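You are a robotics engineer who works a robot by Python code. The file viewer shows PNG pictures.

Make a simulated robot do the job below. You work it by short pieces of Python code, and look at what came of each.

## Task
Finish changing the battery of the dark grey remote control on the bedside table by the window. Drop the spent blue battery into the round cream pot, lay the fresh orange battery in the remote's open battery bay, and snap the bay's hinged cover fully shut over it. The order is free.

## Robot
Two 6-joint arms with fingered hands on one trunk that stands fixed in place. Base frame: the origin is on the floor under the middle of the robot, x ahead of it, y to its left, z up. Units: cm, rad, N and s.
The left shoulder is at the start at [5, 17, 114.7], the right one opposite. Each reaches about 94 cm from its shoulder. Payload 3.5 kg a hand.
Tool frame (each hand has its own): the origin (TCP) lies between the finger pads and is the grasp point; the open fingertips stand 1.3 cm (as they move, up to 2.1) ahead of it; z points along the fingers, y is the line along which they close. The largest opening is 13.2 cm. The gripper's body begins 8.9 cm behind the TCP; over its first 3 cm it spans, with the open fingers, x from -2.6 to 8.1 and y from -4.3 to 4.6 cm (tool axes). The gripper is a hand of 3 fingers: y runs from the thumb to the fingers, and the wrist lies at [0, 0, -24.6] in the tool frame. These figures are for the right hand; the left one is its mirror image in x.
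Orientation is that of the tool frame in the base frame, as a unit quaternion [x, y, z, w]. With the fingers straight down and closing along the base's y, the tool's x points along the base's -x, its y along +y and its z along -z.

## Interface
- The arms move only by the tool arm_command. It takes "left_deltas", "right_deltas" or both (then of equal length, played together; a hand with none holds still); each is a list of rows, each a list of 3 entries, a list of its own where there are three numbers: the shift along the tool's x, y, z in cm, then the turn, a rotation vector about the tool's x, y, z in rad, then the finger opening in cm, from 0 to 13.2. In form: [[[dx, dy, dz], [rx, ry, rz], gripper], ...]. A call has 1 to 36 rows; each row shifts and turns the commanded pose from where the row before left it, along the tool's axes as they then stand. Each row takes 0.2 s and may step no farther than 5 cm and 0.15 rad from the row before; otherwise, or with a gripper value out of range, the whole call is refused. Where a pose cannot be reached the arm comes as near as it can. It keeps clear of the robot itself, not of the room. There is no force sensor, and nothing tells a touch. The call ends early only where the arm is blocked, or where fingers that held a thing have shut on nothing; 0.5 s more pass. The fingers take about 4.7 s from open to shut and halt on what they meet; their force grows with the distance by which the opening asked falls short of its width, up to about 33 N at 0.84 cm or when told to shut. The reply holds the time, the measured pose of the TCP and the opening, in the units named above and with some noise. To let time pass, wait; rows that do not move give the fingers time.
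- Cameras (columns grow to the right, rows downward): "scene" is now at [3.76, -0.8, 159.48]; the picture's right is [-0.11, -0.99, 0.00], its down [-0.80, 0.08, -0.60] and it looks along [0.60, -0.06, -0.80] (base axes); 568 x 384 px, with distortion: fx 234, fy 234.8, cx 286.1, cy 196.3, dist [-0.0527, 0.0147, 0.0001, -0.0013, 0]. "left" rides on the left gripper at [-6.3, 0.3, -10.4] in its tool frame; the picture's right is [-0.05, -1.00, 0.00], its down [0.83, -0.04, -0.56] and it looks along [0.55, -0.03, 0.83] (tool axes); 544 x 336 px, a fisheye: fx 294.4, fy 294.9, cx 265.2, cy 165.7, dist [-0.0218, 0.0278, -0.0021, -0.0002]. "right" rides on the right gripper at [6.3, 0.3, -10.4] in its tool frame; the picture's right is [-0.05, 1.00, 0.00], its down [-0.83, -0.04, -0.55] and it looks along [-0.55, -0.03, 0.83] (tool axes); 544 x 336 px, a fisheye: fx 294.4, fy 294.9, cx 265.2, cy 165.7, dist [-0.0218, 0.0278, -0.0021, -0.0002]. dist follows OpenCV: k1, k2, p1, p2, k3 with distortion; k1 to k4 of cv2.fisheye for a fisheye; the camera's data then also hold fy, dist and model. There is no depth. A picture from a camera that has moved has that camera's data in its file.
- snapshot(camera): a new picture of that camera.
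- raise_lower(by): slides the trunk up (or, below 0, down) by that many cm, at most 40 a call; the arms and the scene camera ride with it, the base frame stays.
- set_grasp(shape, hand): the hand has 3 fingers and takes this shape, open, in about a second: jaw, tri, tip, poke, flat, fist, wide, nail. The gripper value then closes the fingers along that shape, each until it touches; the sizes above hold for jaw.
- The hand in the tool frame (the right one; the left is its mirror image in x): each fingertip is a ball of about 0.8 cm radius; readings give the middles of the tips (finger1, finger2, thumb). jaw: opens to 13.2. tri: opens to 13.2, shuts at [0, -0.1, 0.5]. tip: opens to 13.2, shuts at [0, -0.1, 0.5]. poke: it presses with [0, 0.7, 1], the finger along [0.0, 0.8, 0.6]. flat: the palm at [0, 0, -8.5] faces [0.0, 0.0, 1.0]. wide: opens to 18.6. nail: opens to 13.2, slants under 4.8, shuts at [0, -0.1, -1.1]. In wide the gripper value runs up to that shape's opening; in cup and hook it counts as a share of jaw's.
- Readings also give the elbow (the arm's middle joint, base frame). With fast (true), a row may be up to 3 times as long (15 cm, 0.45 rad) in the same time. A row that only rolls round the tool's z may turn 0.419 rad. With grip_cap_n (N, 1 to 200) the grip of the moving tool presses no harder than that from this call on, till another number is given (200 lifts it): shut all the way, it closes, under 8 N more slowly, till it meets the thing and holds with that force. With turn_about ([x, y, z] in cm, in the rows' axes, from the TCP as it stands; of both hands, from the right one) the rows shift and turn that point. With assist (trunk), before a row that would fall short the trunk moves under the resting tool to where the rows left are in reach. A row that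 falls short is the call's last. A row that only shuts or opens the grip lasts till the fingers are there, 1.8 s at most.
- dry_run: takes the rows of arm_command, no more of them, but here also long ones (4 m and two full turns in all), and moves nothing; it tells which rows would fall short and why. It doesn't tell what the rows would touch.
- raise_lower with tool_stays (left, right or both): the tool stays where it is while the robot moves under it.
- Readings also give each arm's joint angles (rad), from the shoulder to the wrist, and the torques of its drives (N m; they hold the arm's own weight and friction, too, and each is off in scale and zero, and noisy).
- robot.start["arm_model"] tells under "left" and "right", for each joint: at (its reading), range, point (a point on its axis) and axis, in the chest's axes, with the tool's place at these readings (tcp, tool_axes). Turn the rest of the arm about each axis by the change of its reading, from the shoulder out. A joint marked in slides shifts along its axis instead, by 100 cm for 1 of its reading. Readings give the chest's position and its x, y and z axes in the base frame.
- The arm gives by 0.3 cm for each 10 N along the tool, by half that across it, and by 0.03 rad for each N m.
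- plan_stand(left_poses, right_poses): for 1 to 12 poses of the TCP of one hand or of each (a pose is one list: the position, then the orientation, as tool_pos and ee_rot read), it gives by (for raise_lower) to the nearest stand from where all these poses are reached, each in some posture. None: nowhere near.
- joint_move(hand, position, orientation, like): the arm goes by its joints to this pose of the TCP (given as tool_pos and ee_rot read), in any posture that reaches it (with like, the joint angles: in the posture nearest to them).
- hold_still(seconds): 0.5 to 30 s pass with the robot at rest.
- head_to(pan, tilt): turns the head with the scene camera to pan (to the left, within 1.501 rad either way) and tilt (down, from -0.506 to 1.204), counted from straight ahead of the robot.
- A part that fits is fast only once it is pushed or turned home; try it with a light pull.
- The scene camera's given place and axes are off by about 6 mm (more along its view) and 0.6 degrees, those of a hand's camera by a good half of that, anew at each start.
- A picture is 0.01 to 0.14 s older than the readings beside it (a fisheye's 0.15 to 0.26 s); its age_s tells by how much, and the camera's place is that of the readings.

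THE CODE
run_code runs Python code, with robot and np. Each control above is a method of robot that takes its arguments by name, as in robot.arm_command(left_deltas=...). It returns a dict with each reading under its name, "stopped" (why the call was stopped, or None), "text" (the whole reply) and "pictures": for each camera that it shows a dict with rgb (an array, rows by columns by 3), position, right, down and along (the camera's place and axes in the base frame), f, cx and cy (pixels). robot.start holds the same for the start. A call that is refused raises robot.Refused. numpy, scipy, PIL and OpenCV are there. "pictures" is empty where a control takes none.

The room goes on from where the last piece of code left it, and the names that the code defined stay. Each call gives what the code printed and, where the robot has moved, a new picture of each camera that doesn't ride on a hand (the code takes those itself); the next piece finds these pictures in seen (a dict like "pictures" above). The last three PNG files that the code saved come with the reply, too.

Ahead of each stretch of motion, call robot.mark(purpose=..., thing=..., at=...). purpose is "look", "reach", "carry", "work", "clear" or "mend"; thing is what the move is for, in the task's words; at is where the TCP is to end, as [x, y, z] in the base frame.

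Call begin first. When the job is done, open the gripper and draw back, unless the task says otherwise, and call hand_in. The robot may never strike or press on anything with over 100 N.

Request:
begin()

```text
The code runs in /workdir/runs/start0.
time_s: 0.0
left_tool_pos: [60.55, 28.72, 101.8]
left_ee_rot: [0.0, 1.0, -0.001, 0.0]
left_finger_gap: 13.19
left_shape: jaw
left_fingertips: [[-1.2, 7.4, 0.46], [1.24, 7.44, 0.46], [0.02, -7.56, 0.44]]
left_joint angles: [0.208, 1.778, 0.0, 0.159, 0.0, -1.778, 1.363]
left_joint torques: [-0.26, 14.21, -1.39, 4.21, -0.03, 0.14, -0.02]
left_elbow: [51.17, 26.61, 124.6]
right_tool_pos: [64.7, -17.38, 107.68]
right_ee_rot: [0.0, 1.0, 0.0, 0.0]
right_finger_gap: 13.21
right_shape: jaw
right_fingertips: [[1.18, 7.41, 0.44], [-1.2, 7.39, 0.47], [0.01, -7.45, 0.39]]
right_joint angles: [0.007, 1.857, 0.0, 0.201, 0.0, -1.857, -1.578]
right_joint torques: [0.43, 14.53, -0.38, 6.67, -0.02, 0.06, -0.16]
right_elbow: [55.04, -17.19, 129.41]
trunk travel left (down, up): [-63.2, 7.8]
chest position: [0.05, 0.09, 114.64]
chest axes: [[1.0, 0.0, -0.0003], [0.0, 1.0, -0.0001], [0.0003, 0.0001, 1.0]]
head pan, tilt: [-0.106, 0.927]
at 0 s; pictures: scene
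```

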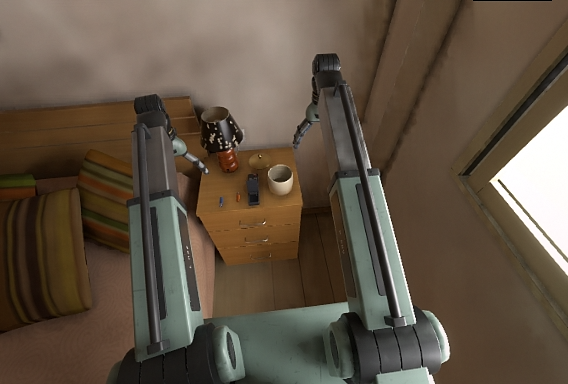

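```python
from PIL import Image
import cv2, json
print(robot.start.keys())
print(robot.start['arm_model'])
def save(p,name,crop=None,s=1):
    im=Image.fromarray(p['rgb'])
    if crop: im=im.crop(crop)
    im=im.resize((int(im.width*s),int(im.height*s)),Image.BICUBIC); im.save(name)
S={}
for c in ['scene','left','right']:
    r=robot.snapshot(camera=c); S[c]=r['pictures'][c]
    print({k:v for k,v in S[c].items() if k!='rgb'})
save(S['scene'],'s.png',(180,100,320,240),7)
save(S['left'],'l.png',None,2)
save(S['right'],'r.png',None,2)
```

```text
dict_keys(['stopped', 'text', 'time_s', 'left_tool_pos', 'left_ee_rot', 'left_finger_gap', 'left_shape', 'left_fingertips', 'left_joint angles', 'left_joint torques', 'left_elbow', 'right_tool_pos', 'right_ee_rot', 'right_finger_gap', 'right_shape', 'right_fingertips', 'right_joint angles', 'right_joint torques', 'right_elbow', 'trunk travel left (down, up)', 'chest position', 'chest axes', 'head pan, tilt', 'pictures', 'arm_model'])
{'left': {'at': [0.20787, 1.77797, 0.00017, 0.15952, 0.0, -1.77779, 1.36293], 'range': [[-1.8675, 1.8675], [0.66323, 2.40855], [0.0, 0.0], [0.0, 0.27925], [-2.86234, 2.86234], [-2.00713, 2.00713], [-3.00197, 3.00197]], 'point': [[4.97, 16.99, -12.93], [4.97, 16.98, 0.07], [33.69, 23.04, 6.25], [50.88, 26.67, 9.95], [50.88, 26.67, 9.95], [60.45, 28.69, 12.01], [60.46, 28.69, 5.51]], 'axis': [[-0.0003, -0.0001, 1.0], [0.2064, -0.9785, -0.0001], [0.0, 0.0, 0.0], [0.9575, 0.2019, 0.206], [-0.9575, -0.2019, -0.206], [0.2064, -0.9785, -0.0001], [-0.0004, -0.0002, 1.0]], 'slides': [False, False, False, True, False, False, False], 'tcp': [60.46, 28.69, -12.62], 'tool_axes': [[-1.0, 0.0001, -0.0004], [0.0001, 1.0, 0.0002], [0.0004, 0.0002, -1.0]]}, 'right': {'at': [0.00681, 1.85703, 0.0, 0.20141, 0.0, -1.85703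, -1.5776], 'range': [[-1.8675, 1.8675], [0.66323, 2.40855], [0.0, 0.0], [0.0, 0.27925], [-2.86234, 2.86234], [-2.00713, 2.00713], [-3.00197, 3.00197]], 'point': [[4.97, -17.01, -12.93], [4.97, -17.02, 0.07], [33.74, -17.21, 8.55], [54.98, -17.36, 14.81], [54.98, -17.36, 14.81], [64.57, -17.43, 17.63], [64.58, -17.43, 11.13]], 'axis': [[0.0003, 0.0001, -1.0], [-0.0069, -1.0, -0.0001], [0.0, 0.0, 0.0], [0.9592, -0.0066, 0.2826], [0.9592, -0.0066, 0.2826], [-0.0069, -1.0, -0.0001], [0.0003, 0.0001, -1.0]], 'slides': [False, False, False, True, False, False, False], 'tcp': [64.58, -17.43, -7.0], 'tool_axes': [[-1.0, 0.0, -0.0003], [0.0, 1.0, 0.0001], [0.0003, 0.0001, -1.0]]}}
{'position': array([  3.76,  -0.8 , 159.48]), 'right': array([-1.055e-01, -9.944e-01,  2.000e-04]), 'down': array([-0.7951,  0.0843, -0.6006]), 'along': array([ 0.5972, -0.0635, -0.7996]), 'f': 234.0, 'cx': 286.1, 'cy': 196.3, 'fy': 234.8, 'dist': array([-0.0527,  0.0147,  0.0001, -0.0013,  0.    ]), 'model': 'radial', 'age_s': 0.03}
{'position': array([ 66.75,  29.05, 112.3 ]), 'right': array([ 0.0519, -0.9987, -0.0015]), 'down': array([-0.831 , -0.0439,  0.5545]), 'along': array([-0.5538, -0.0275, -0.8322]), 'f': 294.4, 'cx': 265.2, 'cy': 165.7, 'fy': 294.9, 'dist': array([-0.0218,  0.0278, -0.0021, -0.0002]), 'model': 'fisheye', 'age_s': 0.212}
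{'position': array([ 58.23, -17.08, 117.88]), 'right': array([ 0.0542,  0.9985, -0.0011]), 'down': array([ 0.8314, -0.0444,  0.554 ]), 'along': array([ 0.5532, -0.0309, -0.8325]), 'f': 294.4, 'cx': 265.2, 'cy': 165.7, 'fy': 294.9, 'dist': array([-0.0218,  0.0278, -0.0021, -0.0002]), 'model': 'fisheye', 'age_s': 0.195}
at 0 s; pictures: s.png, l.png, r.png
```

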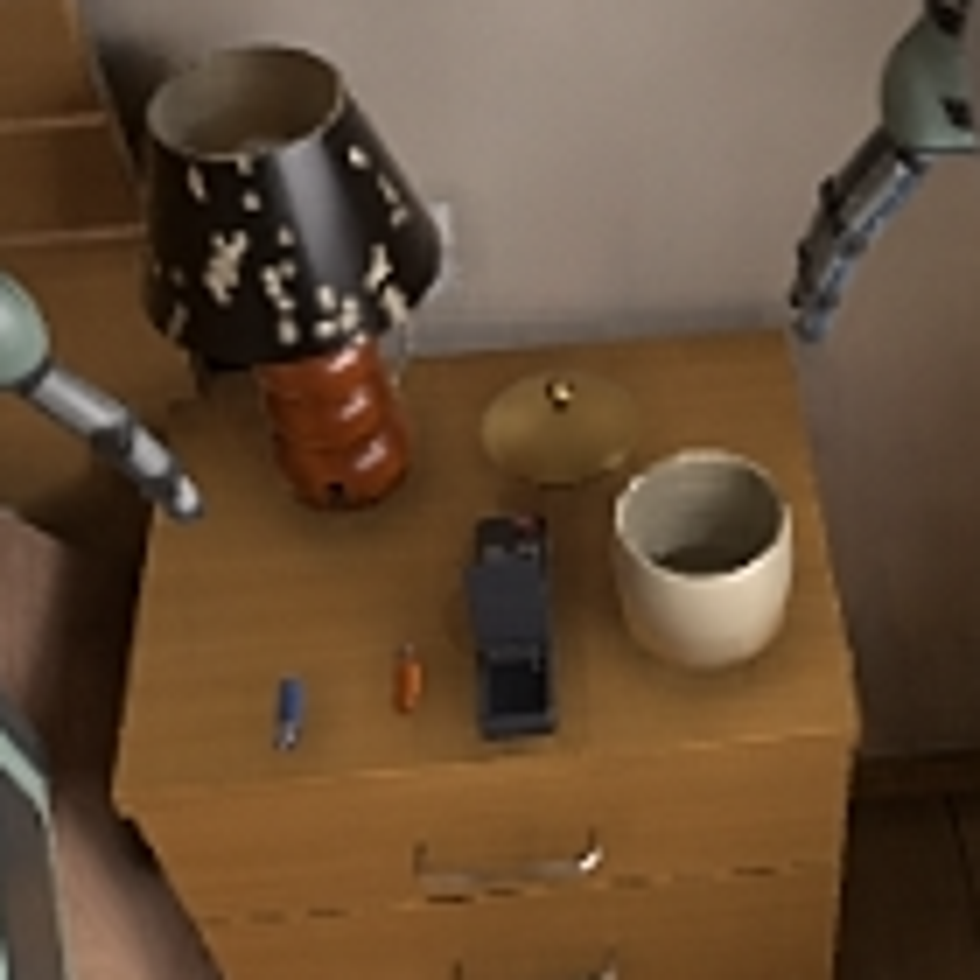

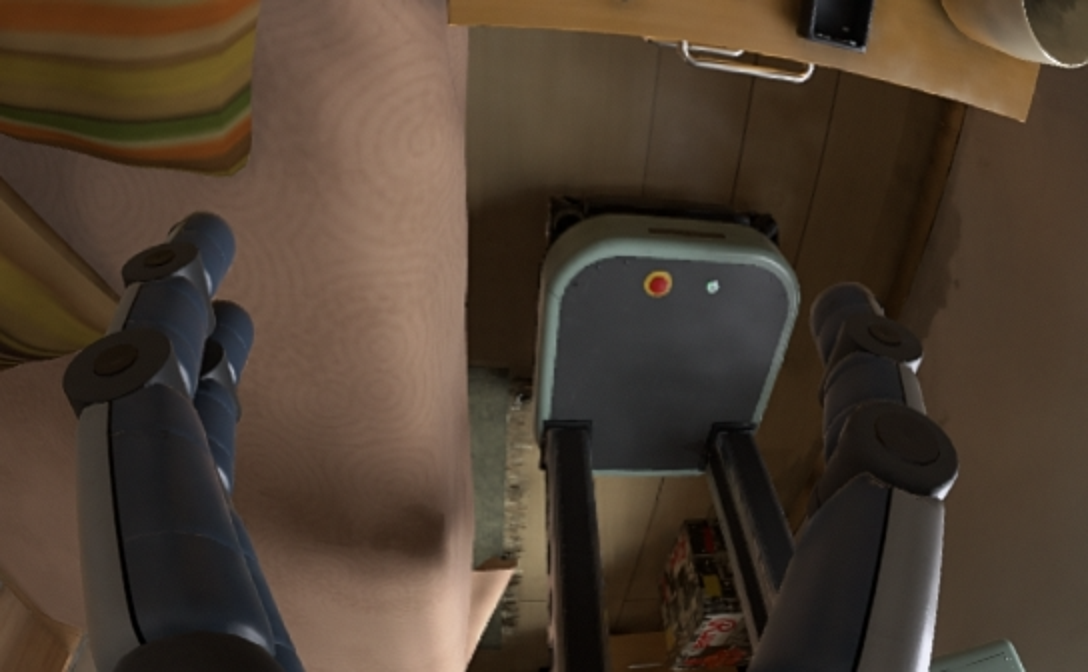

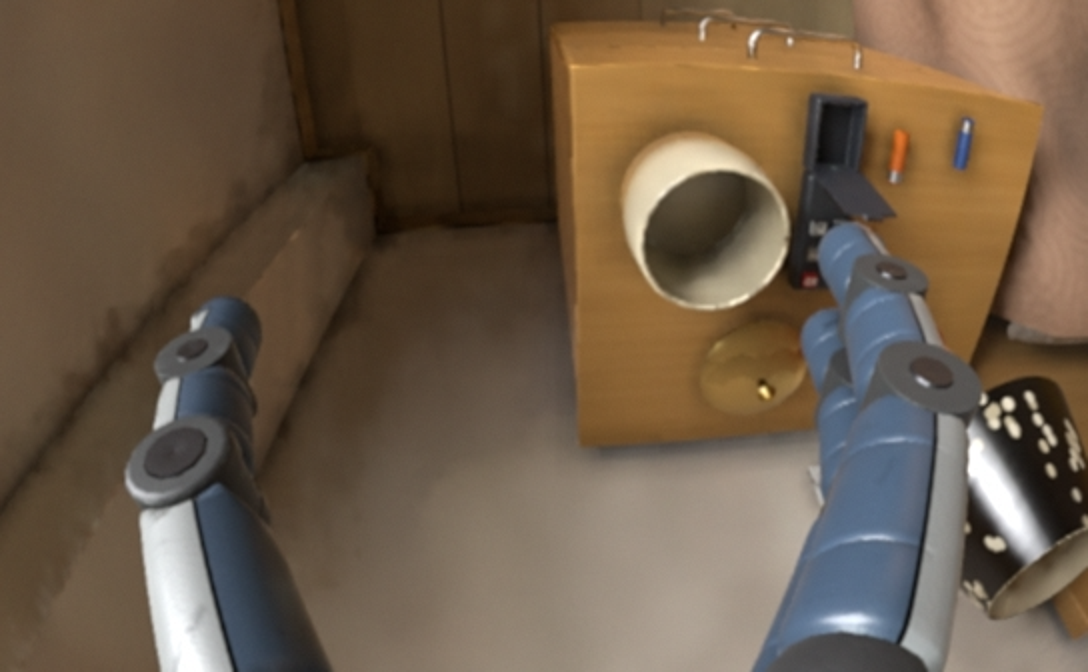

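```python
from scipy.spatial.transform import Rotation as R
def K(p): return np.array([[p['f'],0,p['cx']],[0,p['fy'],p['cy']],[0,0,1.]])
def ray(p,u,v):
    pt=np.array([[[u,v]]],float)
    if p['model']=='fisheye': n=cv2.fisheye.undistortPoints(pt,K(p),np.array(p['dist'],float))[0,0]
    else: n=cv2.undistortPoints(pt,K(p),np.array(p['dist'],float))[0,0]
    d=n[0]*np.array(p['right'])+n[1]*np.array(p['down'])+np.array(p['along'])
    return np.array(p['position'],float),d/np.linalg.norm(d)
def proj(p,X):
    X=np.atleast_2d(np.array(X,float))-p['position']
    c=np.stack([X@p['right'],X@p['down'],X@p['along']],1)
    if p['model']=='fisheye': o=cv2.fisheye.projectPoints(c[None],np.zeros(3),np.zeros(3),K(p),np.array(p['dist'],float))[0]
    else: o=cv2.projectPoints(c,np.zeros(3),np.zeros(3),K(p),np.array(p['dist'],float))[0]
    return o.reshape(-1,2)
def onz(p,u,v,z):
    o,d=ray(p,u,v); return o+d*(z-o[2])/d[2]
def tri(*obs):
    A=np.zeros((3,3));b=np.zeros(3);rs=[]
    for p,u,v in obs:
        o,d=ray(p,u,v);M=np.eye(3)-np.outer(d,d);A+=M;b+=M@o;rs.append((o,M))
    X=np.linalg.solve(A,b)
    return X.round(2),[round(float(np.linalg.norm(M@(X-o))),2) for o,M in rs]
from PIL import ImageDraw
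def zoom(p,name,crop,s,gain=1.0,grid=10,pts=None):
    a=p['rgb'].astype(float)/255
    a=(a**(1/gain)*255).astype(np.uint8)
    im=Image.fromarray(a).crop(crop); im=im.resize((im.width*s,im.height*s),Image.BICUBIC)
    d=ImageDraw.Draw(im)
    for u in range((crop[0]//grid+1)*grid,crop[2],grid):
        x=(u-crop[0]+.5)*s; d.line([x,0,x,8],fill=(255,255,0)); d.text((x+2,8),str(u),fill=(255,255,0))
        for v in range((crop[1]//grid+1)*grid,crop[3],grid):
            y=(v-crop[1]+.5)*s; d.ellipse([x-1,y-1,x+1,y+1],fill=(255,255,0))
    for v in range((crop[1]//grid+1)*grid,crop[3],grid):
        y=(v-crop[1]+.5)*s; d.line([0,y,8,y],fill=(255,255,0)); d.text((10,y-4),str(v),fill=(255,255,0))
    if pts is not None:
        for u,v in proj(p,pts):
            x=(u-crop[0]+.5)*s;y=(v-crop[1]+.5)*s; d.ellipse([x-3,y-3,x+3,y+3],outline=(0,255,0))
    im.save(name)
def avg(cam,n=6):
    ps=[robot.snapshot(camera=cam)['pictures'][cam] for i in range(n)]
    p=dict(ps[-1]); p['rgb']=np.mean([q['rgb'].astype(float) for q in ps],0).round().astype(np.uint8)
    for k in ['position','right','down','along']: p[k]=np.mean([q[k] for q in ps],0)
    return p
S0=avg('scene');R0=avg('right');L0=avg('left')
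zoom(S0,'s.png',(205,150,305,220),10,1.4)
zoom(R0,'r.png',(380,30,510,160),8,1.4)
zoom(L0,'l.png',(290,0,544,70),5,1.4)
```

```text
at 0 s; pictures: s.png, r.png, l.png
```

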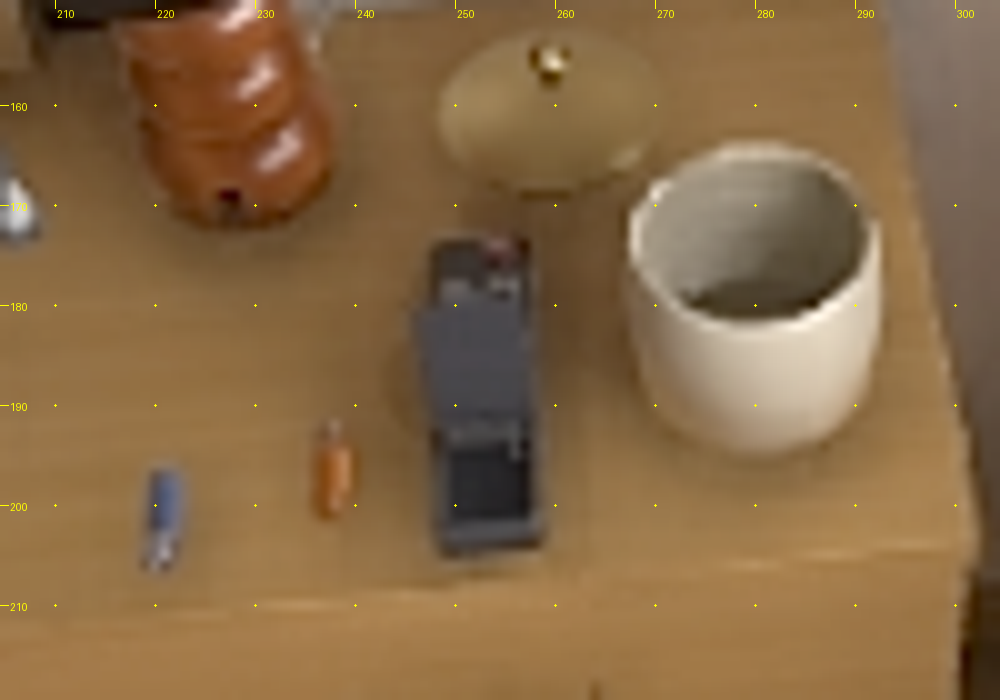

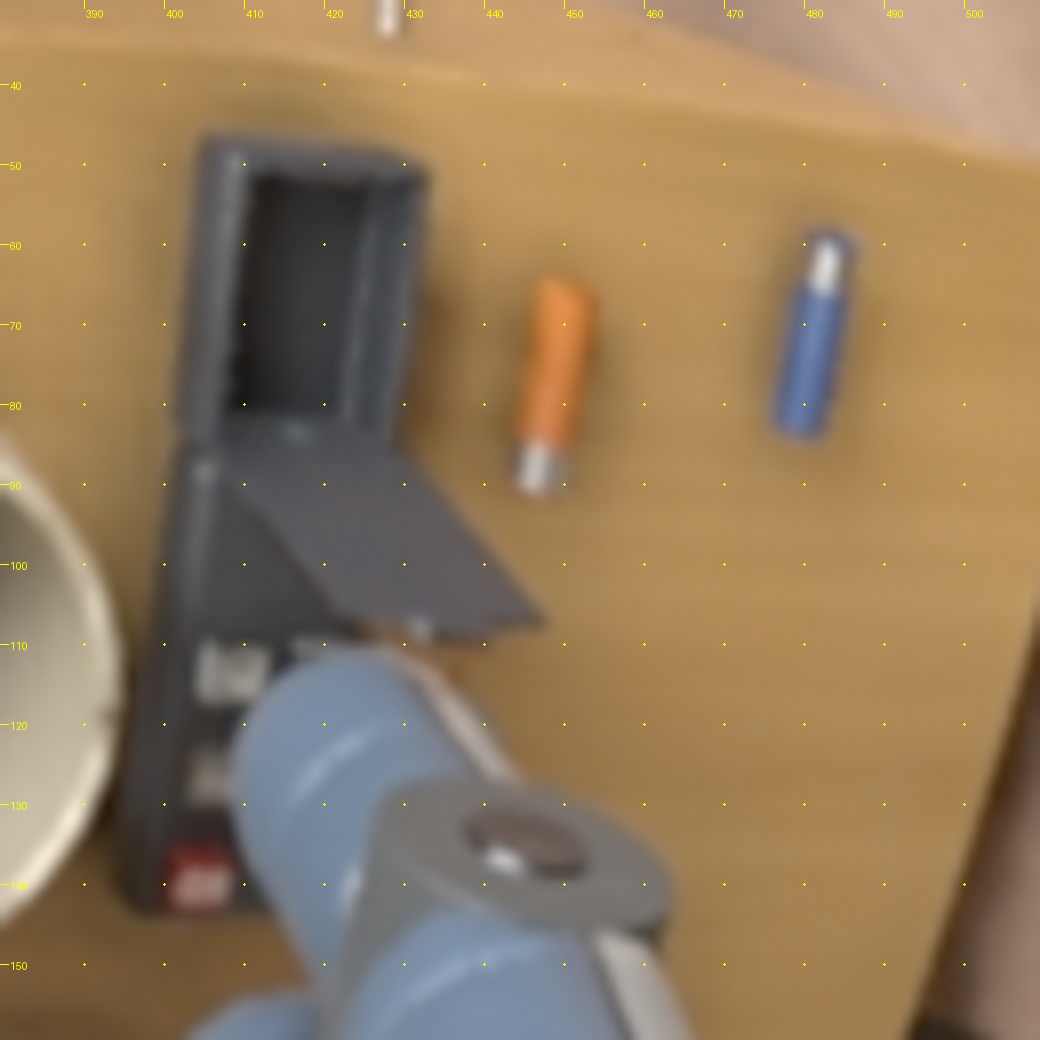

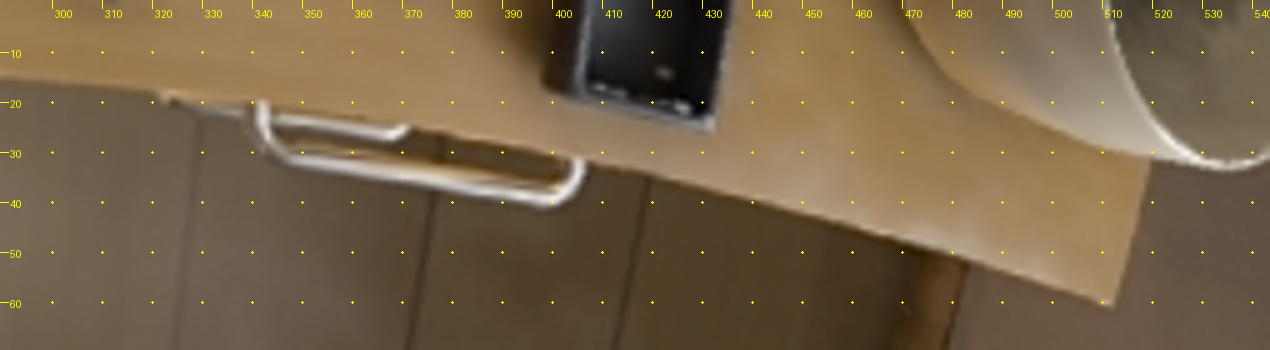

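```python
print('orange',tri((S0,237.7,196.5),(R0,448.6,77.5)))
print('blue',tri((S0,220.6,201.2),(R0,481.3,71.3)))
print('table FR corner',tri((S0,302,203.5),(R0,286,32.5),(L0,512,60.5)))
print('table FL corner',tri((S0,196,214),(R0,520,52),(L0,224,12)))
print('table BR corner',tri((S0,292,147),(R0,290,222)))
print('remote near right top',tri((S0,258.8,202),(R0,407.5,47),(L0,432,25.5)))
print('remote near left top',tri((S0,248,203),(R0,433,49.5),(L0,404.5,19.5)))
print('red button',tri((S0,254.3,174.3),(R0,404.5,139.5)))
print('cover top left',tri((S0,246,180.5),(R0,448,107.5)))
print('cover top right',tri((S0,257.3,179.7),(R0,421.5,106)))
print('knob',tri((S0,259.3,155.8),(R0,382.5,194.5)))
print('pot rim c',tri((S0,279.9,173),(R0,358,118)))
```

```text
orange (array([70.93, 14.76, 72.82]), [0.19, 0.19])
blue (array([69.17, 22.56, 72.66]), [0.17, 0.17])
table FR corner (array([ 64.34, -14.38,  71.81]), [0.19, 0.24, 0.26])
table FL corner (array([64.2 , 34.07, 71.17]), [0.54, 0.25, 0.52])
table BR corner (array([102.49, -14.4 ,  72.73]), [0.4, 0.4])
remote near right top (array([66.02,  5.23, 73.43]), [0.28, 0.15, 0.28])
remote near left top (array([65.92, 10.02, 73.7 ]), [0.22, 0.21, 0.22])
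red button (array([82.51,  6.63, 74.48]), [0.24, 0.24])
cover top left (array([73.3 ,  9.86, 80.96]), [0.31, 0.31])
cover top right (array([73.18,  4.87, 81.  ]), [0.3, 0.3])
knob (array([93.55,  3.6 , 76.15]), [0.27, 0.27])
pot rim c (array([74.61, -5.46, 82.4 ]), [0.12, 0.12])
at 0 s; pictures: none, as the robot has not moved
```

```python
print('lamp base front',onz(S0,228,172.3,71.9), onz(S0,219,165,73),onz(S0,238,163,73))
for z in [98,102,106]: print(z,onz(S0,215,114.7,z),onz(S0,201,116,z),onz(S0,229,112,z))
for z in [86,90,94]: print(z,onz(S0,220,152,z),onz(S0,200.5,141,z),onz(S0,243,136,z))
for nm,a,b in [('orange',(450.5,64.5),(446.8,91)),('blue',(483.3,58.5),(479,84))]:
    print(nm,onz(R0,*a,72.6),onz(R0,*b,72.6))
for nm,a,b in [('orange',(237.3,201),(238,192)),('blue',(220.2,206),(221,196.5))]:
    print(nm,onz(S0,*a,72.6),onz(S0,*b,72.6))
from scipy.spatial.transform import Slerp
cmd={'p':np.array(robot.start['left_tool_pos'],float),'R':R.from_quat([0,1,0,0]),'g':13.2}
def rows_from(path,c=None):
    c=c or cmd; p=c['p'].copy();Rr=c['R'];rows=[]
    for (q,Q,g) in path:
        q=np.array(q,float)
        rows.append([ [float(x) for x in Rr.inv().apply(q-p)], [float(x) for x in (Rr.inv()*Q).as_rotvec()], float(g)])
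        p=q;Rr=Q
    return rows
Rstart=R.from_quat([0,1,0,0])
def ease(t): return t*t*(3-2*t)
N=24
p0=cmd['p'];p1=np.array([68.5,21.5,83.0])
path=[]
for i in range(1,N+1):
    t=i/N
    path.append((p0+(p1-p0)*ease(t),Rstart*R.from_rotvec([0,0,np.pi*t]),13.2+(3.4-13.2)*t))
r=robot.dry_run(left_deltas=rows_from(path));print(r['text'])
```

```text
lamp base front [87.41632051 20.01731236 71.9       ] [92.02120691 24.63053789 73.        ] [92.39407836 14.86749625 73.        ]
98 [98.64023773 21.31776429 98.        ] [98.40425421 27.54576269 98.        ] [100.00993423  15.10336899  98.        ]
102 [ 92.46715785  19.87874254 102.        ] [ 92.24652785  25.7015361  102.        ] [ 93.74773942  14.06866704 102.        ]
106 [ 86.29407797  18.43972079 106.        ] [ 86.08880148  23.85730951 106.        ] [ 87.48554461  13.03396508 106.        ]
86 [87.12159762 20.92409875 86.        ] [96.03620211 30.87167176 86.        ] [97.44104044 10.44372117 86.        ]
90 [82.58367723 19.74151308 90.        ] [91.01300112 29.14757423 90.        ] [92.34136486  9.83165142 90.        ]
94 [78.04575684 18.55892741 94.        ] [85.98980014 27.42347669 94.        ] [87.24168928  9.21958168 94.        ]
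orange [68.67878296 15.0540293  72.6       ] [73.75328843 15.24582806 72.6       ]
blue [66.79035694 22.69371254 72.6       ] [71.8798581  22.86474829 72.6       ]
orange [68.334774  14.8139654 72.6      ] [73.55147147 14.58469778 72.6       ]
blue [66.35291709 22.47613855 72.6       ] [71.72566775 22.43891006 72.6       ]
every row is in reach
left fingertips at the last pose, as now bent (base frame): [[67.2, 14.1, 82.7], [69.6, 14.1, 82.7], [68.4, 29.0, 82.8]]
at 0 s; pictures: scene
```

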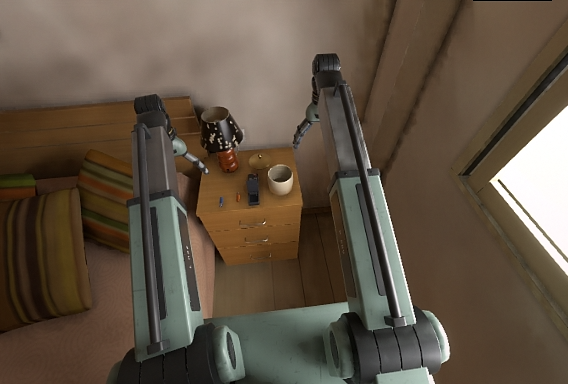

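```python
last={}
def go(path,**kw):
    global last
    rows=rows_from(path)
    r=robot.arm_command(left_deltas=rows,**kw)
    cmd['p']=np.array(path[-1][0],float);cmd['R']=path[-1][1];cmd['g']=path[-1][2]
    last=r
    print('stopped',r['stopped'],'t',r['time_s'])
    print('cmd',cmd['p'].round(2),'meas',r['left_tool_pos'],'rot err',(cmd['R'].inv()*R.from_quat(r['left_ee_rot'])).as_rotvec().round(3))
    print('gap',r['left_finger_gap'],'tips',r['left_fingertips'])
    print('q',r['left_joint angles'],'tau',r['left_joint torques'],'chest',r['chest position'])
    if r['stopped']: print(r['text'])
    return r
N=24
p0=cmd['p'];p1=np.array([69.2,22.6,79.5])
path=[]
for i in range(1,N+1):
    t=i/N
    path.append((p0+(p1-p0)*ease(t),Rstart*R.from_rotvec([0,0,np.pi*t]),13.2+(3.4-13.2)*t))
RD=path[-1][1]
print(robot.dry_run(left_deltas=rows_from(path))['text'])
robot.mark(purpose='reach',thing='spent blue battery',at=[69.2,22.6,79.5])
r=go(path)
L1=avg('left')
save(L1,'l.png',None,2)
```

```text
every row is in reach
left fingertips at the last pose, as now bent (base frame): [[68.0, 15.2, 79.2], [70.4, 15.2, 79.2], [69.2, 30.1, 79.3]]
stopped None t 6.2
cmd [69.2 22.6 79.5] meas [69.19, 22.61, 79.71] rot err [ 0.004 -0.002  0.   ]
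gap 3.27 tips [[-1.14, 2.45, 0.48], [1.19, 2.45, 0.45], [0.01, -2.57, 0.39]]
q [0.087, 1.412, 0.0, 0.232, -0.003, -1.414, -1.656] tau [-0.11, 16.39, -1.55, -4.28, 0.0, 0.02, -0.05] chest [0.06, 0.08, 114.64]
at 6 s; pictures: scene, l.png
```

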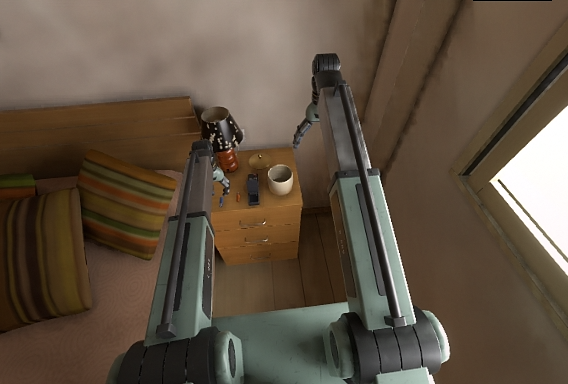

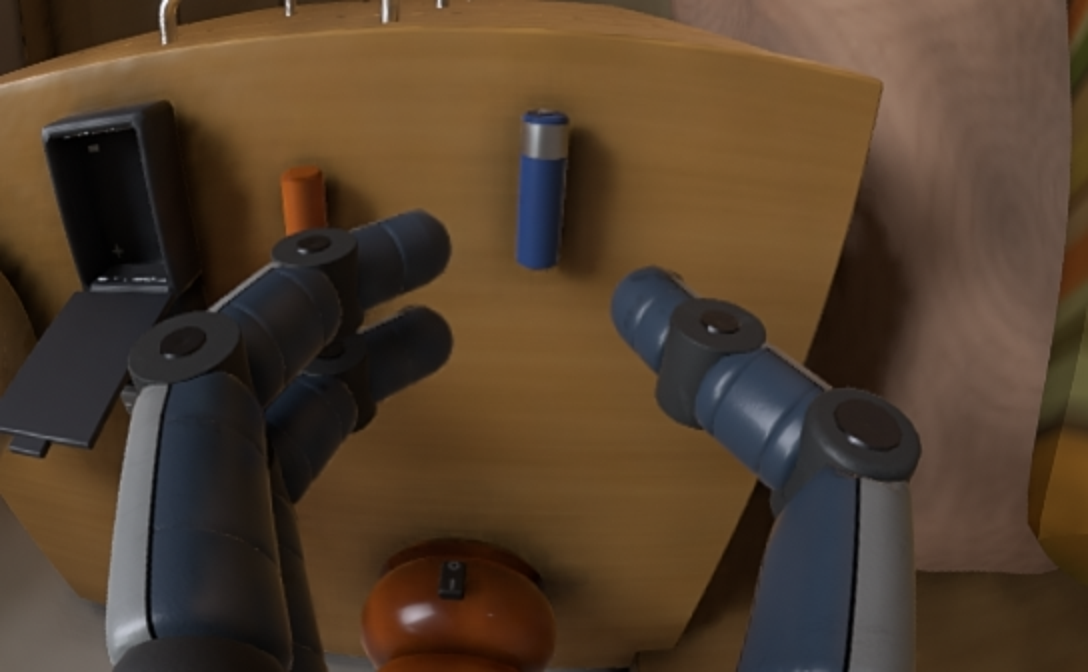

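```python
R1=avg('right');S1=avg('scene')
zoom(L1,'l.png',(230,40,320,150),9,1.3)
zoom(L1,'l2.png',(0,35,180,240),5,1.8)
zoom(R1,'r.png',(380,20,544,160),7,1.4)
```

```text
at 6 s; pictures: l.png, l2.png, r.png
```

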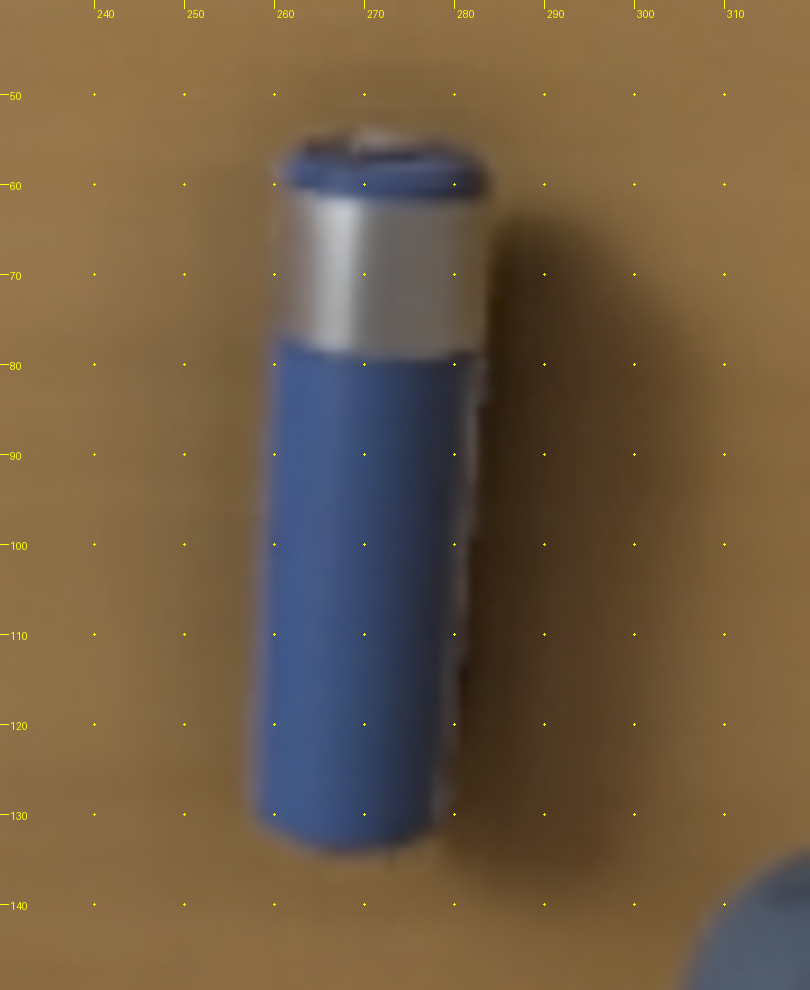

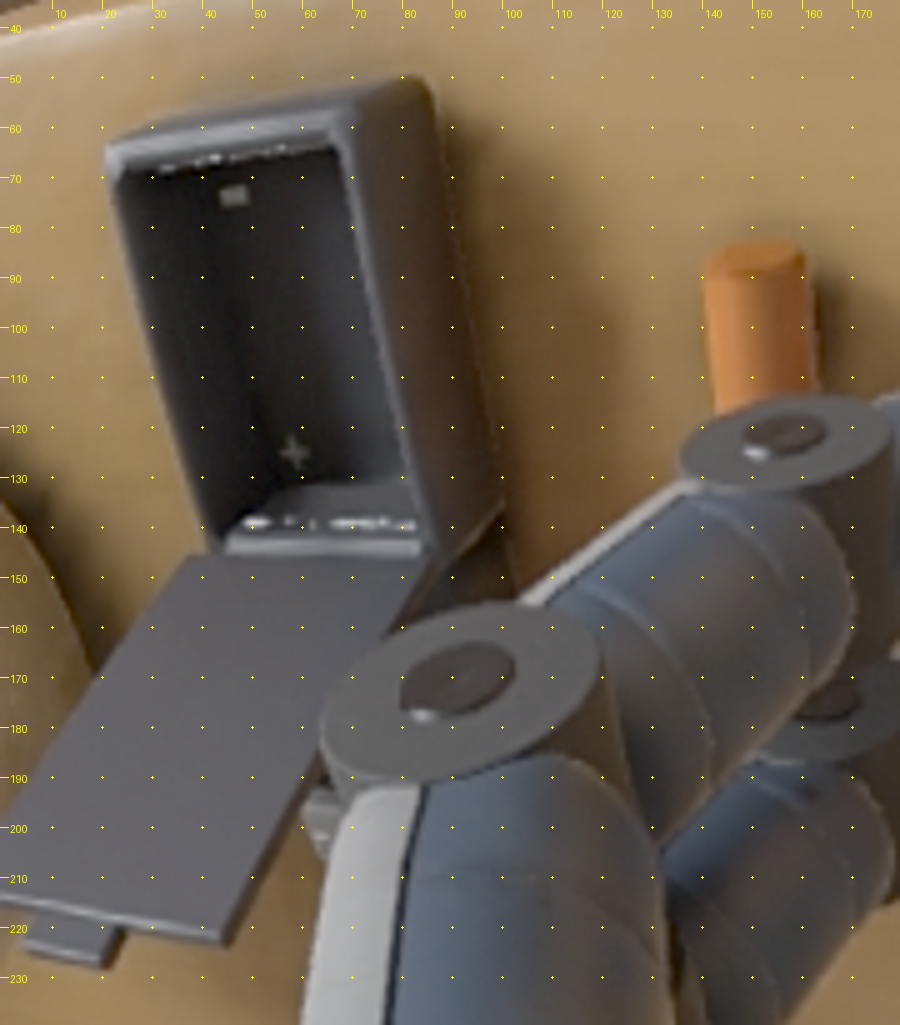

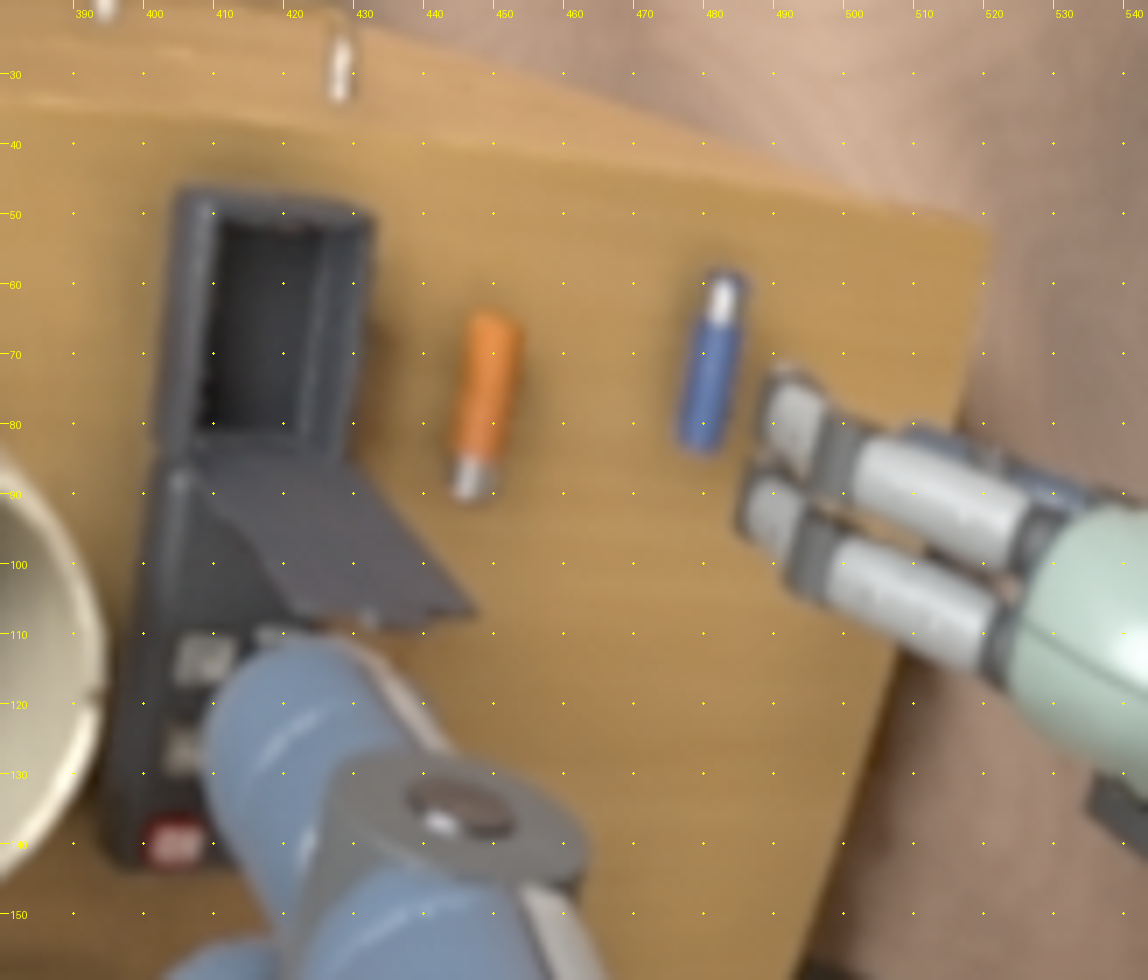

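```python
print('blue near end',tri((L1,272.3,57.5),(R0,483.3,59),(S0,220.2,206)), tri((L1,272.3,57.5),(R0,483.3,59)))
print('blue far end',tri((L1,268,129.5),(R0,479,83.3)))
print('orange near end',tri((L1,150.3,86.5),(R0,450.5,65.3)))
print('table FL',tri((L1,441.5,40),(R0,521,52.5),(L0,224,12)))
print('remote near right top',tri((L1,21,64),(R0,407.5,47),(L0,432,25.5)))
print('remote near left top',tri((L1,69,57),(R0,433,49.5),(L0,404.5,19.5)))
print('cover top left',tri((L1,45,223),(R0,448,107.5)))
print('cover hinge left',tri((L1,85,146),(R0,428.5,85)))
print('cover hinge right',tri((L1,37.5,145.5),(R0,405.5,85)))
for z in [72.3,72.6,72.9]:
    a=onz(L1,272.3,57.5,z);b=onz(L1,268,129.5,z);print(z,a,b,np.linalg.norm(a-b),np.linalg.norm(onz(L1,259.3,90,z)-onz(L1,282.6,91,z)))
# finger geometry in tool frame
def tool_cam(p,r):
    Rr=R.from_quat(r['left_ee_rot']);q=dict(p)
    q['position']=Rr.inv().apply(p['position']-np.array(r['left_tool_pos']))
    for k in ['right','down','along']: q[k]=Rr.inv().apply(p[k])
    return q
T1=tool_cam(L1,last)
def onx(p,u,v,x):
    o,d=ray(p,u,v); return (o+d*(x-o[0])/d[0]).round(2)
print('f1 tip',onx(T1,208,122,-1.2),'DIP',onx(T1,157,122.5,-2.1),'edge',onx(T1,135.5,126,-2.1),'PIP',onx(T1,92,173,-2.2),onx(T1,63.5,181,-2.2))
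print('f2 tip',onx(T1,210,170,1.2))
print('th tip',onx(T1,324,152,0),'DIP',onx(T1,359,163,-1.0),onx(T1,382.5,168,-1.0),'PIP',onx(T1,431,216,-1.1),onx(T1,460,224,-1.1))
print(proj(T1,last['left_fingertips']))
```

```text
blue near end (array([66.83, 22.89, 72.15]), [0.15, 0.21, 0.29]) (array([66.86, 23.04, 72.21]), [0.1, 0.1])
blue far end (array([71.77, 23.06, 72.28]), [0.07, 0.07])
orange near end (array([68.79, 15.19, 72.42]), [0.07, 0.07])
table FL (array([64.17, 34.51, 71.47]), [0.2, 0.35, 0.21])
remote near right top (array([65.98,  5.36, 73.55]), [0.12, 0.14, 0.22])
remote near left top (array([65.94, 10.14, 73.82]), [0.06, 0.16, 0.2])
cover top left (array([73.62, 10.28, 80.75]), [0.03, 0.03])
cover hinge left (array([72.35, 10.02, 74.1 ]), [0.03, 0.03])
cover hinge right (array([72.39,  5.31, 74.3 ]), [0.06, 0.06])
72.3 [66.74646519 23.02953434 72.3       ] [71.68516594 23.04884049 72.3       ] 4.9387384834996935 1.473797918486019
72.6 [66.67985834 23.01803629 72.6       ] [71.53499393 23.03701578 72.6       ] 4.8551726885166255 1.4488605594591826
72.9 [66.61325148 23.00653825 72.9       ] [71.38482192 23.02519107 72.9       ] 4.771606893533544 1.4239232004323423
f1 tip [-1.2   2.31  0.5 ] DIP [-2.1   3.75 -1.49] edge [-2.1   4.47 -1.79] PIP [-2.2   4.6  -4.74] [-2.2   5.33 -5.18]
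f2 tip [1.2  2.34 0.51]
th tip [ 0.   -2.67  0.55] DIP [-1.   -3.42 -1.78] [-1.   -4.28 -2.04] PIP [-1.1  -5.04 -4.69] [-1.1  -6.   -5.09]
[[204.65165068 123.40968071]
 [207.31622135 170.49341467]
 [322.30465946 153.97742127]]
at 6 s; pictures: none, as the robot has not moved
```

```python
def meas(n=10):
    rs=[robot.snapshot(camera='left') for i in range(n)]
    P=np.array([r['left_tool_pos'] for r in rs]);Q=R.from_quat([r['left_ee_rot'] for r in rs]).mean()
    return dict(left_tool_pos=P.mean(0).round(3),sd=P.std(0).round(3),left_ee_rot=Q.as_quat().round(4),gap=np.mean([r['left_finger_gap'] for r in rs]).round(3),tips=np.mean([r['left_fingertips'] for r in rs],0).round(2),tau=np.mean([r['left_joint torques'] for r in rs],0).round(2))
m=meas();print(m)
def ony(p,u,v,y):
    o,d=ray(p,u,v); return (o+d*(y-o[1])/d[1]).round(2)
print('minus',ony(L1,46.3,73.5,7.72),'plus',ony(L1,58.6,125,7.72))
cmd['p']=cmd['p']+np.array([0,0,0.2])
p0=cmd['p'].copy();p1=np.array([69.2,22.9,73.0]);N=6
path=[(p0+(p1-p0)*ease(i/N),RD,3.4) for i in range(1,N+1)]
robot.mark(purpose='reach',thing='spent blue battery',at=list(p1))
r=go(path)
L2=avg('left');m2=meas();print(m2)
save(L2,'l.png',None,2)
zoom(L2,'l2.png',(180,60,360,230),6,1.3)
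```

```text
Traceback (most recent call last):
  File "code8", line 6, in <module>
    m=meas();print(m)
  File "code8", line 4, in meas
    P=np.array([r['left_tool_pos'] for r in rs]);Q=R.from_quat([r['left_ee_rot'] for r in rs]).mean()
                ~^^^^^^^^^^^^^^^^^
KeyError: 'left_tool_pos'
at 6 s; pictures: none, as the robot has not moved
```

```python
def ony(p,u,v,y):
    o,d=ray(p,u,v); return (o+d*(y-o[1])/d[1]).round(2)
print('minus',ony(L1,46.3,73.5,7.72),'plus',ony(L1,58.6,125,7.72))
print([robot.snapshot(camera='left')['pictures']['left']['position'] for i in range(3)], L1['position'],T1['position'])
cmd['p']=cmd['p']+np.array([0,0,0.2])
p0=cmd['p'].copy();p1=np.array([69.2,22.9,73.05]);N=6
path=[(p0+(p1-p0)*ease(i/N),RD,3.4) for i in range(1,N+1)]
robot.mark(purpose='reach',thing='spent blue battery',at=[float(x) for x in p1])
r=go(path)
L2=avg('left');print(L2['position'])
save(L2,'l.png',None,2)
zoom(L2,'l2.png',(180,60,360,230),6,1.3)
```

```text
minus [66.92  7.72 73.73] plus [70.88  7.72 73.72]
[array([62.81, 22.35, 90.03]), array([62.81, 22.35, 90.03]), array([62.81, 22.35, 90.03])] [62.81 22.35 90.03] [ -6.40062818   0.21874365 -10.30817686]
stopped None t 7.7
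cmd [69.2  22.9  73.05] meas [69.25, 22.88, 73.39] rot err [ 0.004  0.    -0.002]
gap 3.38 tips [[-1.14, 2.45, 0.48], [1.19, 2.45, 0.45], [0.01, -2.57, 0.39]]
q [0.091, 1.318, 0.0, 0.246, -0.003, -1.318, -1.66] tau [-0.69, 10.9, -1.39, -3.59, -0.03, 0.37, -0.01] chest [-0.0, 0.05, 114.66]
[62.82 22.45 83.91]
at 8 s; pictures: scene, l.png, l2.png
```

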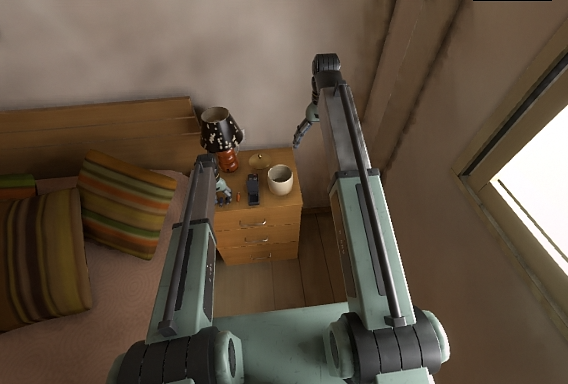

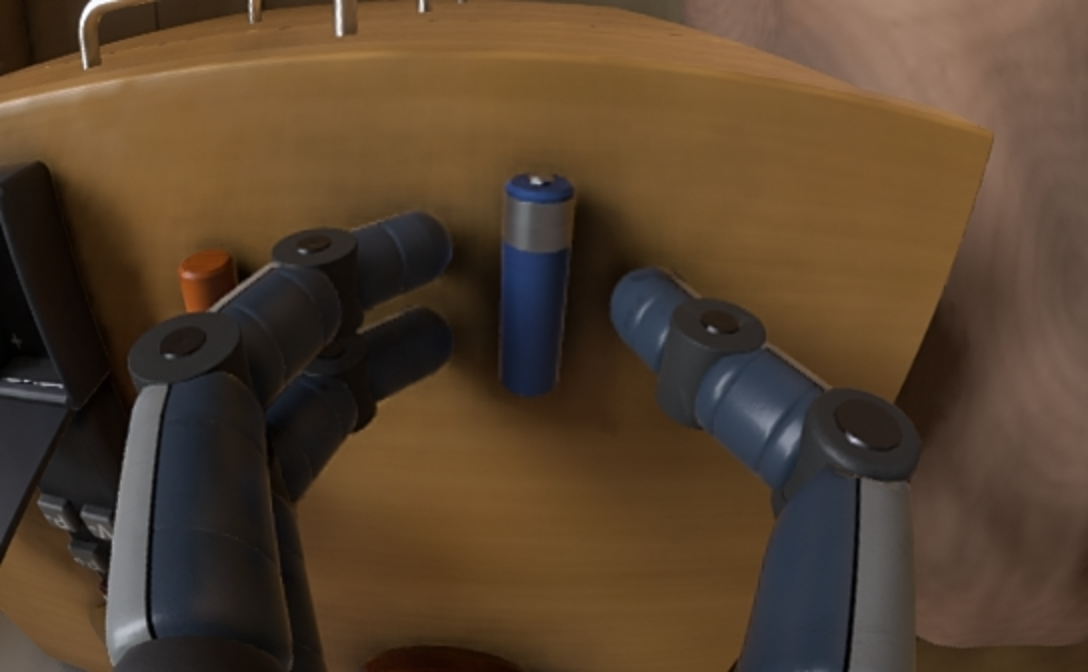

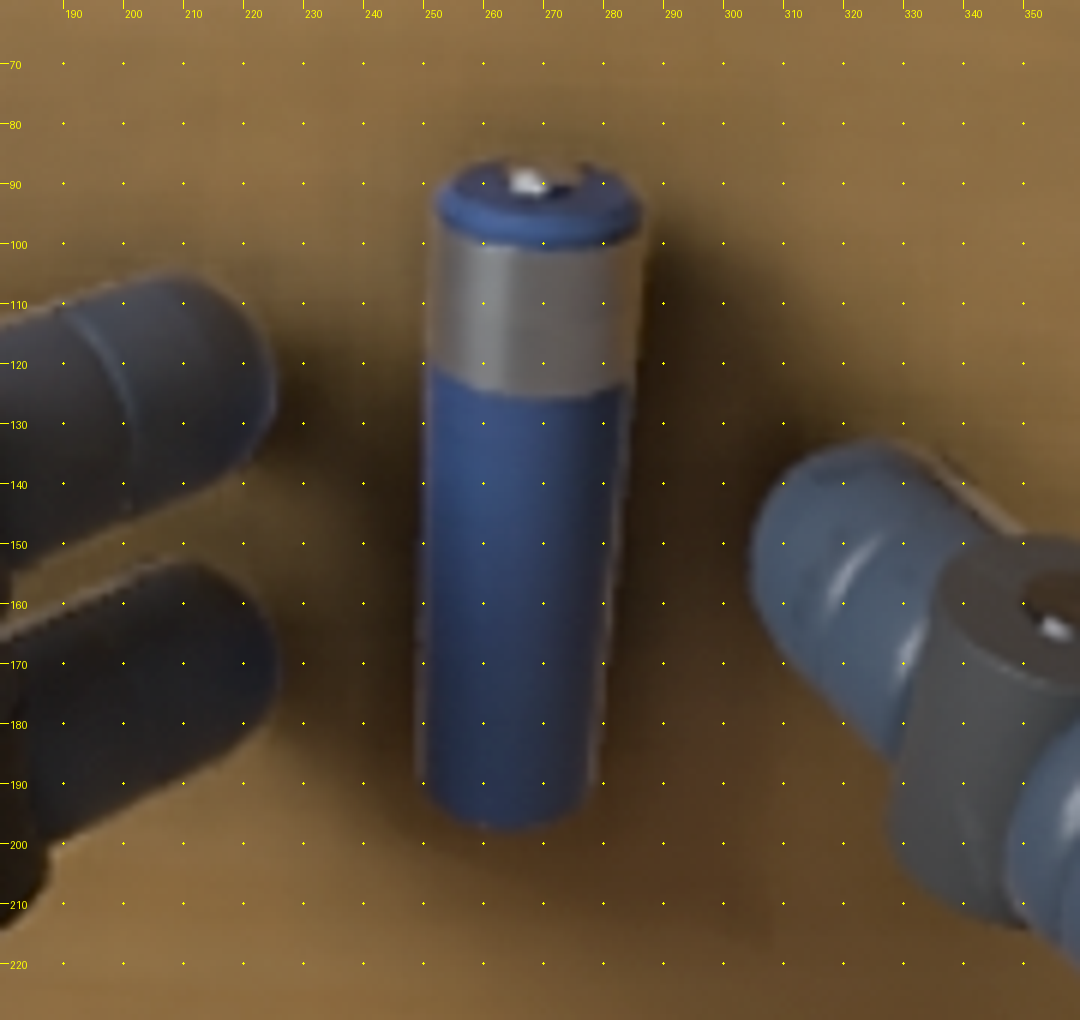

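```python
print('blue near',tri((L1,272.3,57.5),(L2,269.5,91.5)),'corner',tri((L1,441.5,40),(L2,496.5,66)))
p1=np.array([69.2,22.92,73.47])
robot.mark(purpose='reach',thing='spent blue battery',at=[float(x) for x in p1])
r=go([(p1,RD,3.0),(p1,RD,0.0)],grip_cap_n=9)
L3=avg('left');print(L3['position'])
save(L3,'l.png',None,2)
```

```text
blue near (array([66.53, 22.92, 73.28]), [0.07, 0.07]) corner (array([64.11, 34.56, 71.71]), [0.06, 0.06])
stopped stopped in row 2 (left hand): the held thing left the tool; the commanded pose is now the measured one t 8.9
cmd [69.2  22.92 73.47] meas [69.11, 23.06, 73.65] rot err [ 0.004 -0.002 -0.002]
gap 1.11 tips [[-1.19, 1.52, 0.49], [1.28, 1.46, 0.44], [-0.04, -1.47, 0.44]]
q [0.091, 1.321, 0.0, 0.244, -0.003, -1.321, -1.662] tau [-0.25, 16.17, -1.38, -6.27, 0.0, 0.1, -0.04] chest [0.06, 0.08, 114.64]
time_s: 8.9
left_tool_pos: [69.11, 23.06, 73.65]
left_ee_rot: [1.0, 0.001, -0.001, -0.002]
left_finger_gap: 1.11
left_shape: jaw
left_fingertips: [[-1.19, 1.52, 0.49], [1.28, 1.46, 0.44], [-0.04, -1.47, 0.44]]
left_joint angles: [0.091, 1.321, 0.0, 0.244, -0.003, -1.321, -1.662]
left_joint torques: [-0.25, 16.17, -1.38, -6.27, 0.0, 0.1, -0.04]
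left_elbow: [59.6, 22.07, 100.7]
right_tool_pos: [64.74, -17.37, 107.7]
right_ee_rot: [0.0, 1.0, 0.0, 0.0]
right_finger_gap: 13.21
right_shape: jaw
right_fingertips: [[1.18, 7.41, 0.44], [-1.2, 7.39, 0.47], [0.01, -7.45, 0.39]]
right_joint angles: [0.007, 1.857, 0.0, 0.202, 0.0, -1.857, -1.578]
right_joint torques: [0.49, 14.29, -0.43, 6.63, -0.04, 0.05, -0.17]
right_elbow: [55.2, -17.47, 129.38]
left joints allow a turn about the tool's z of: [1.222, -4.538]
trunk travel left (down, up): [-63.2, 7.8]
chest position: [0.06, 0.08, 114.64]
chest axes: [[1.0, 0.0, -0.0004], [0.0, 1.0, -0.0001], [0.0004, 0.0001, 1.0]]
head pan, tilt: [-0.106, 0.927]
stopped in row 2 (left hand): the held thing left the tool; the commanded pose is now the measured one
[62.83 22.55 83.95]
at 9 s; pictures: scene, l.png
```

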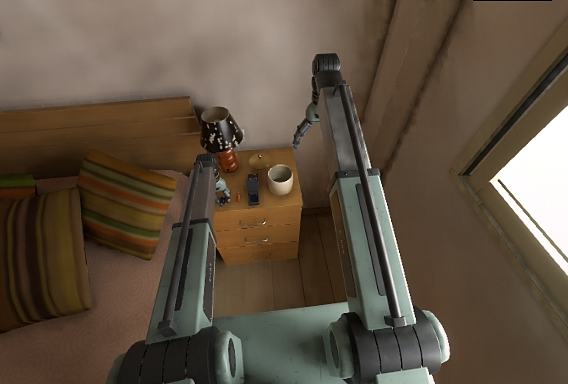

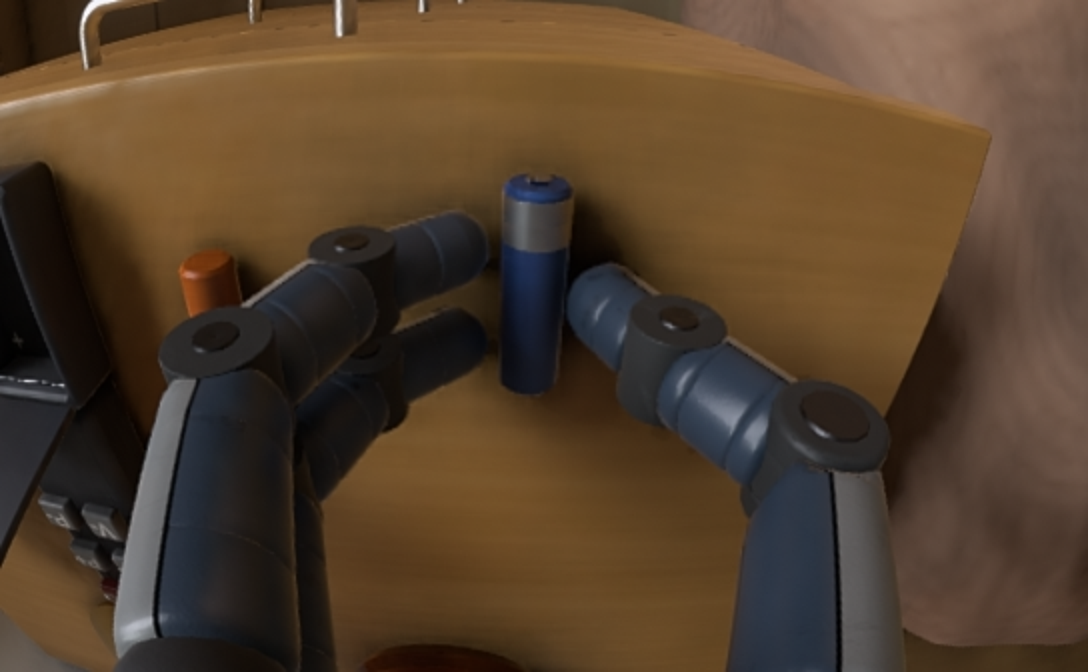

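```python
import time
time.sleep(0.5)
L3=avg('left');print(L3['position'],L3['age_s'])
zoom(L3,'l2.png',(180,60,360,230),6,1.3)
print(robot.snapshot(camera='left')['text'])
```

```text
[62.83 22.55 83.95] 0.218
taken
at 9 s; pictures: l2.png
```

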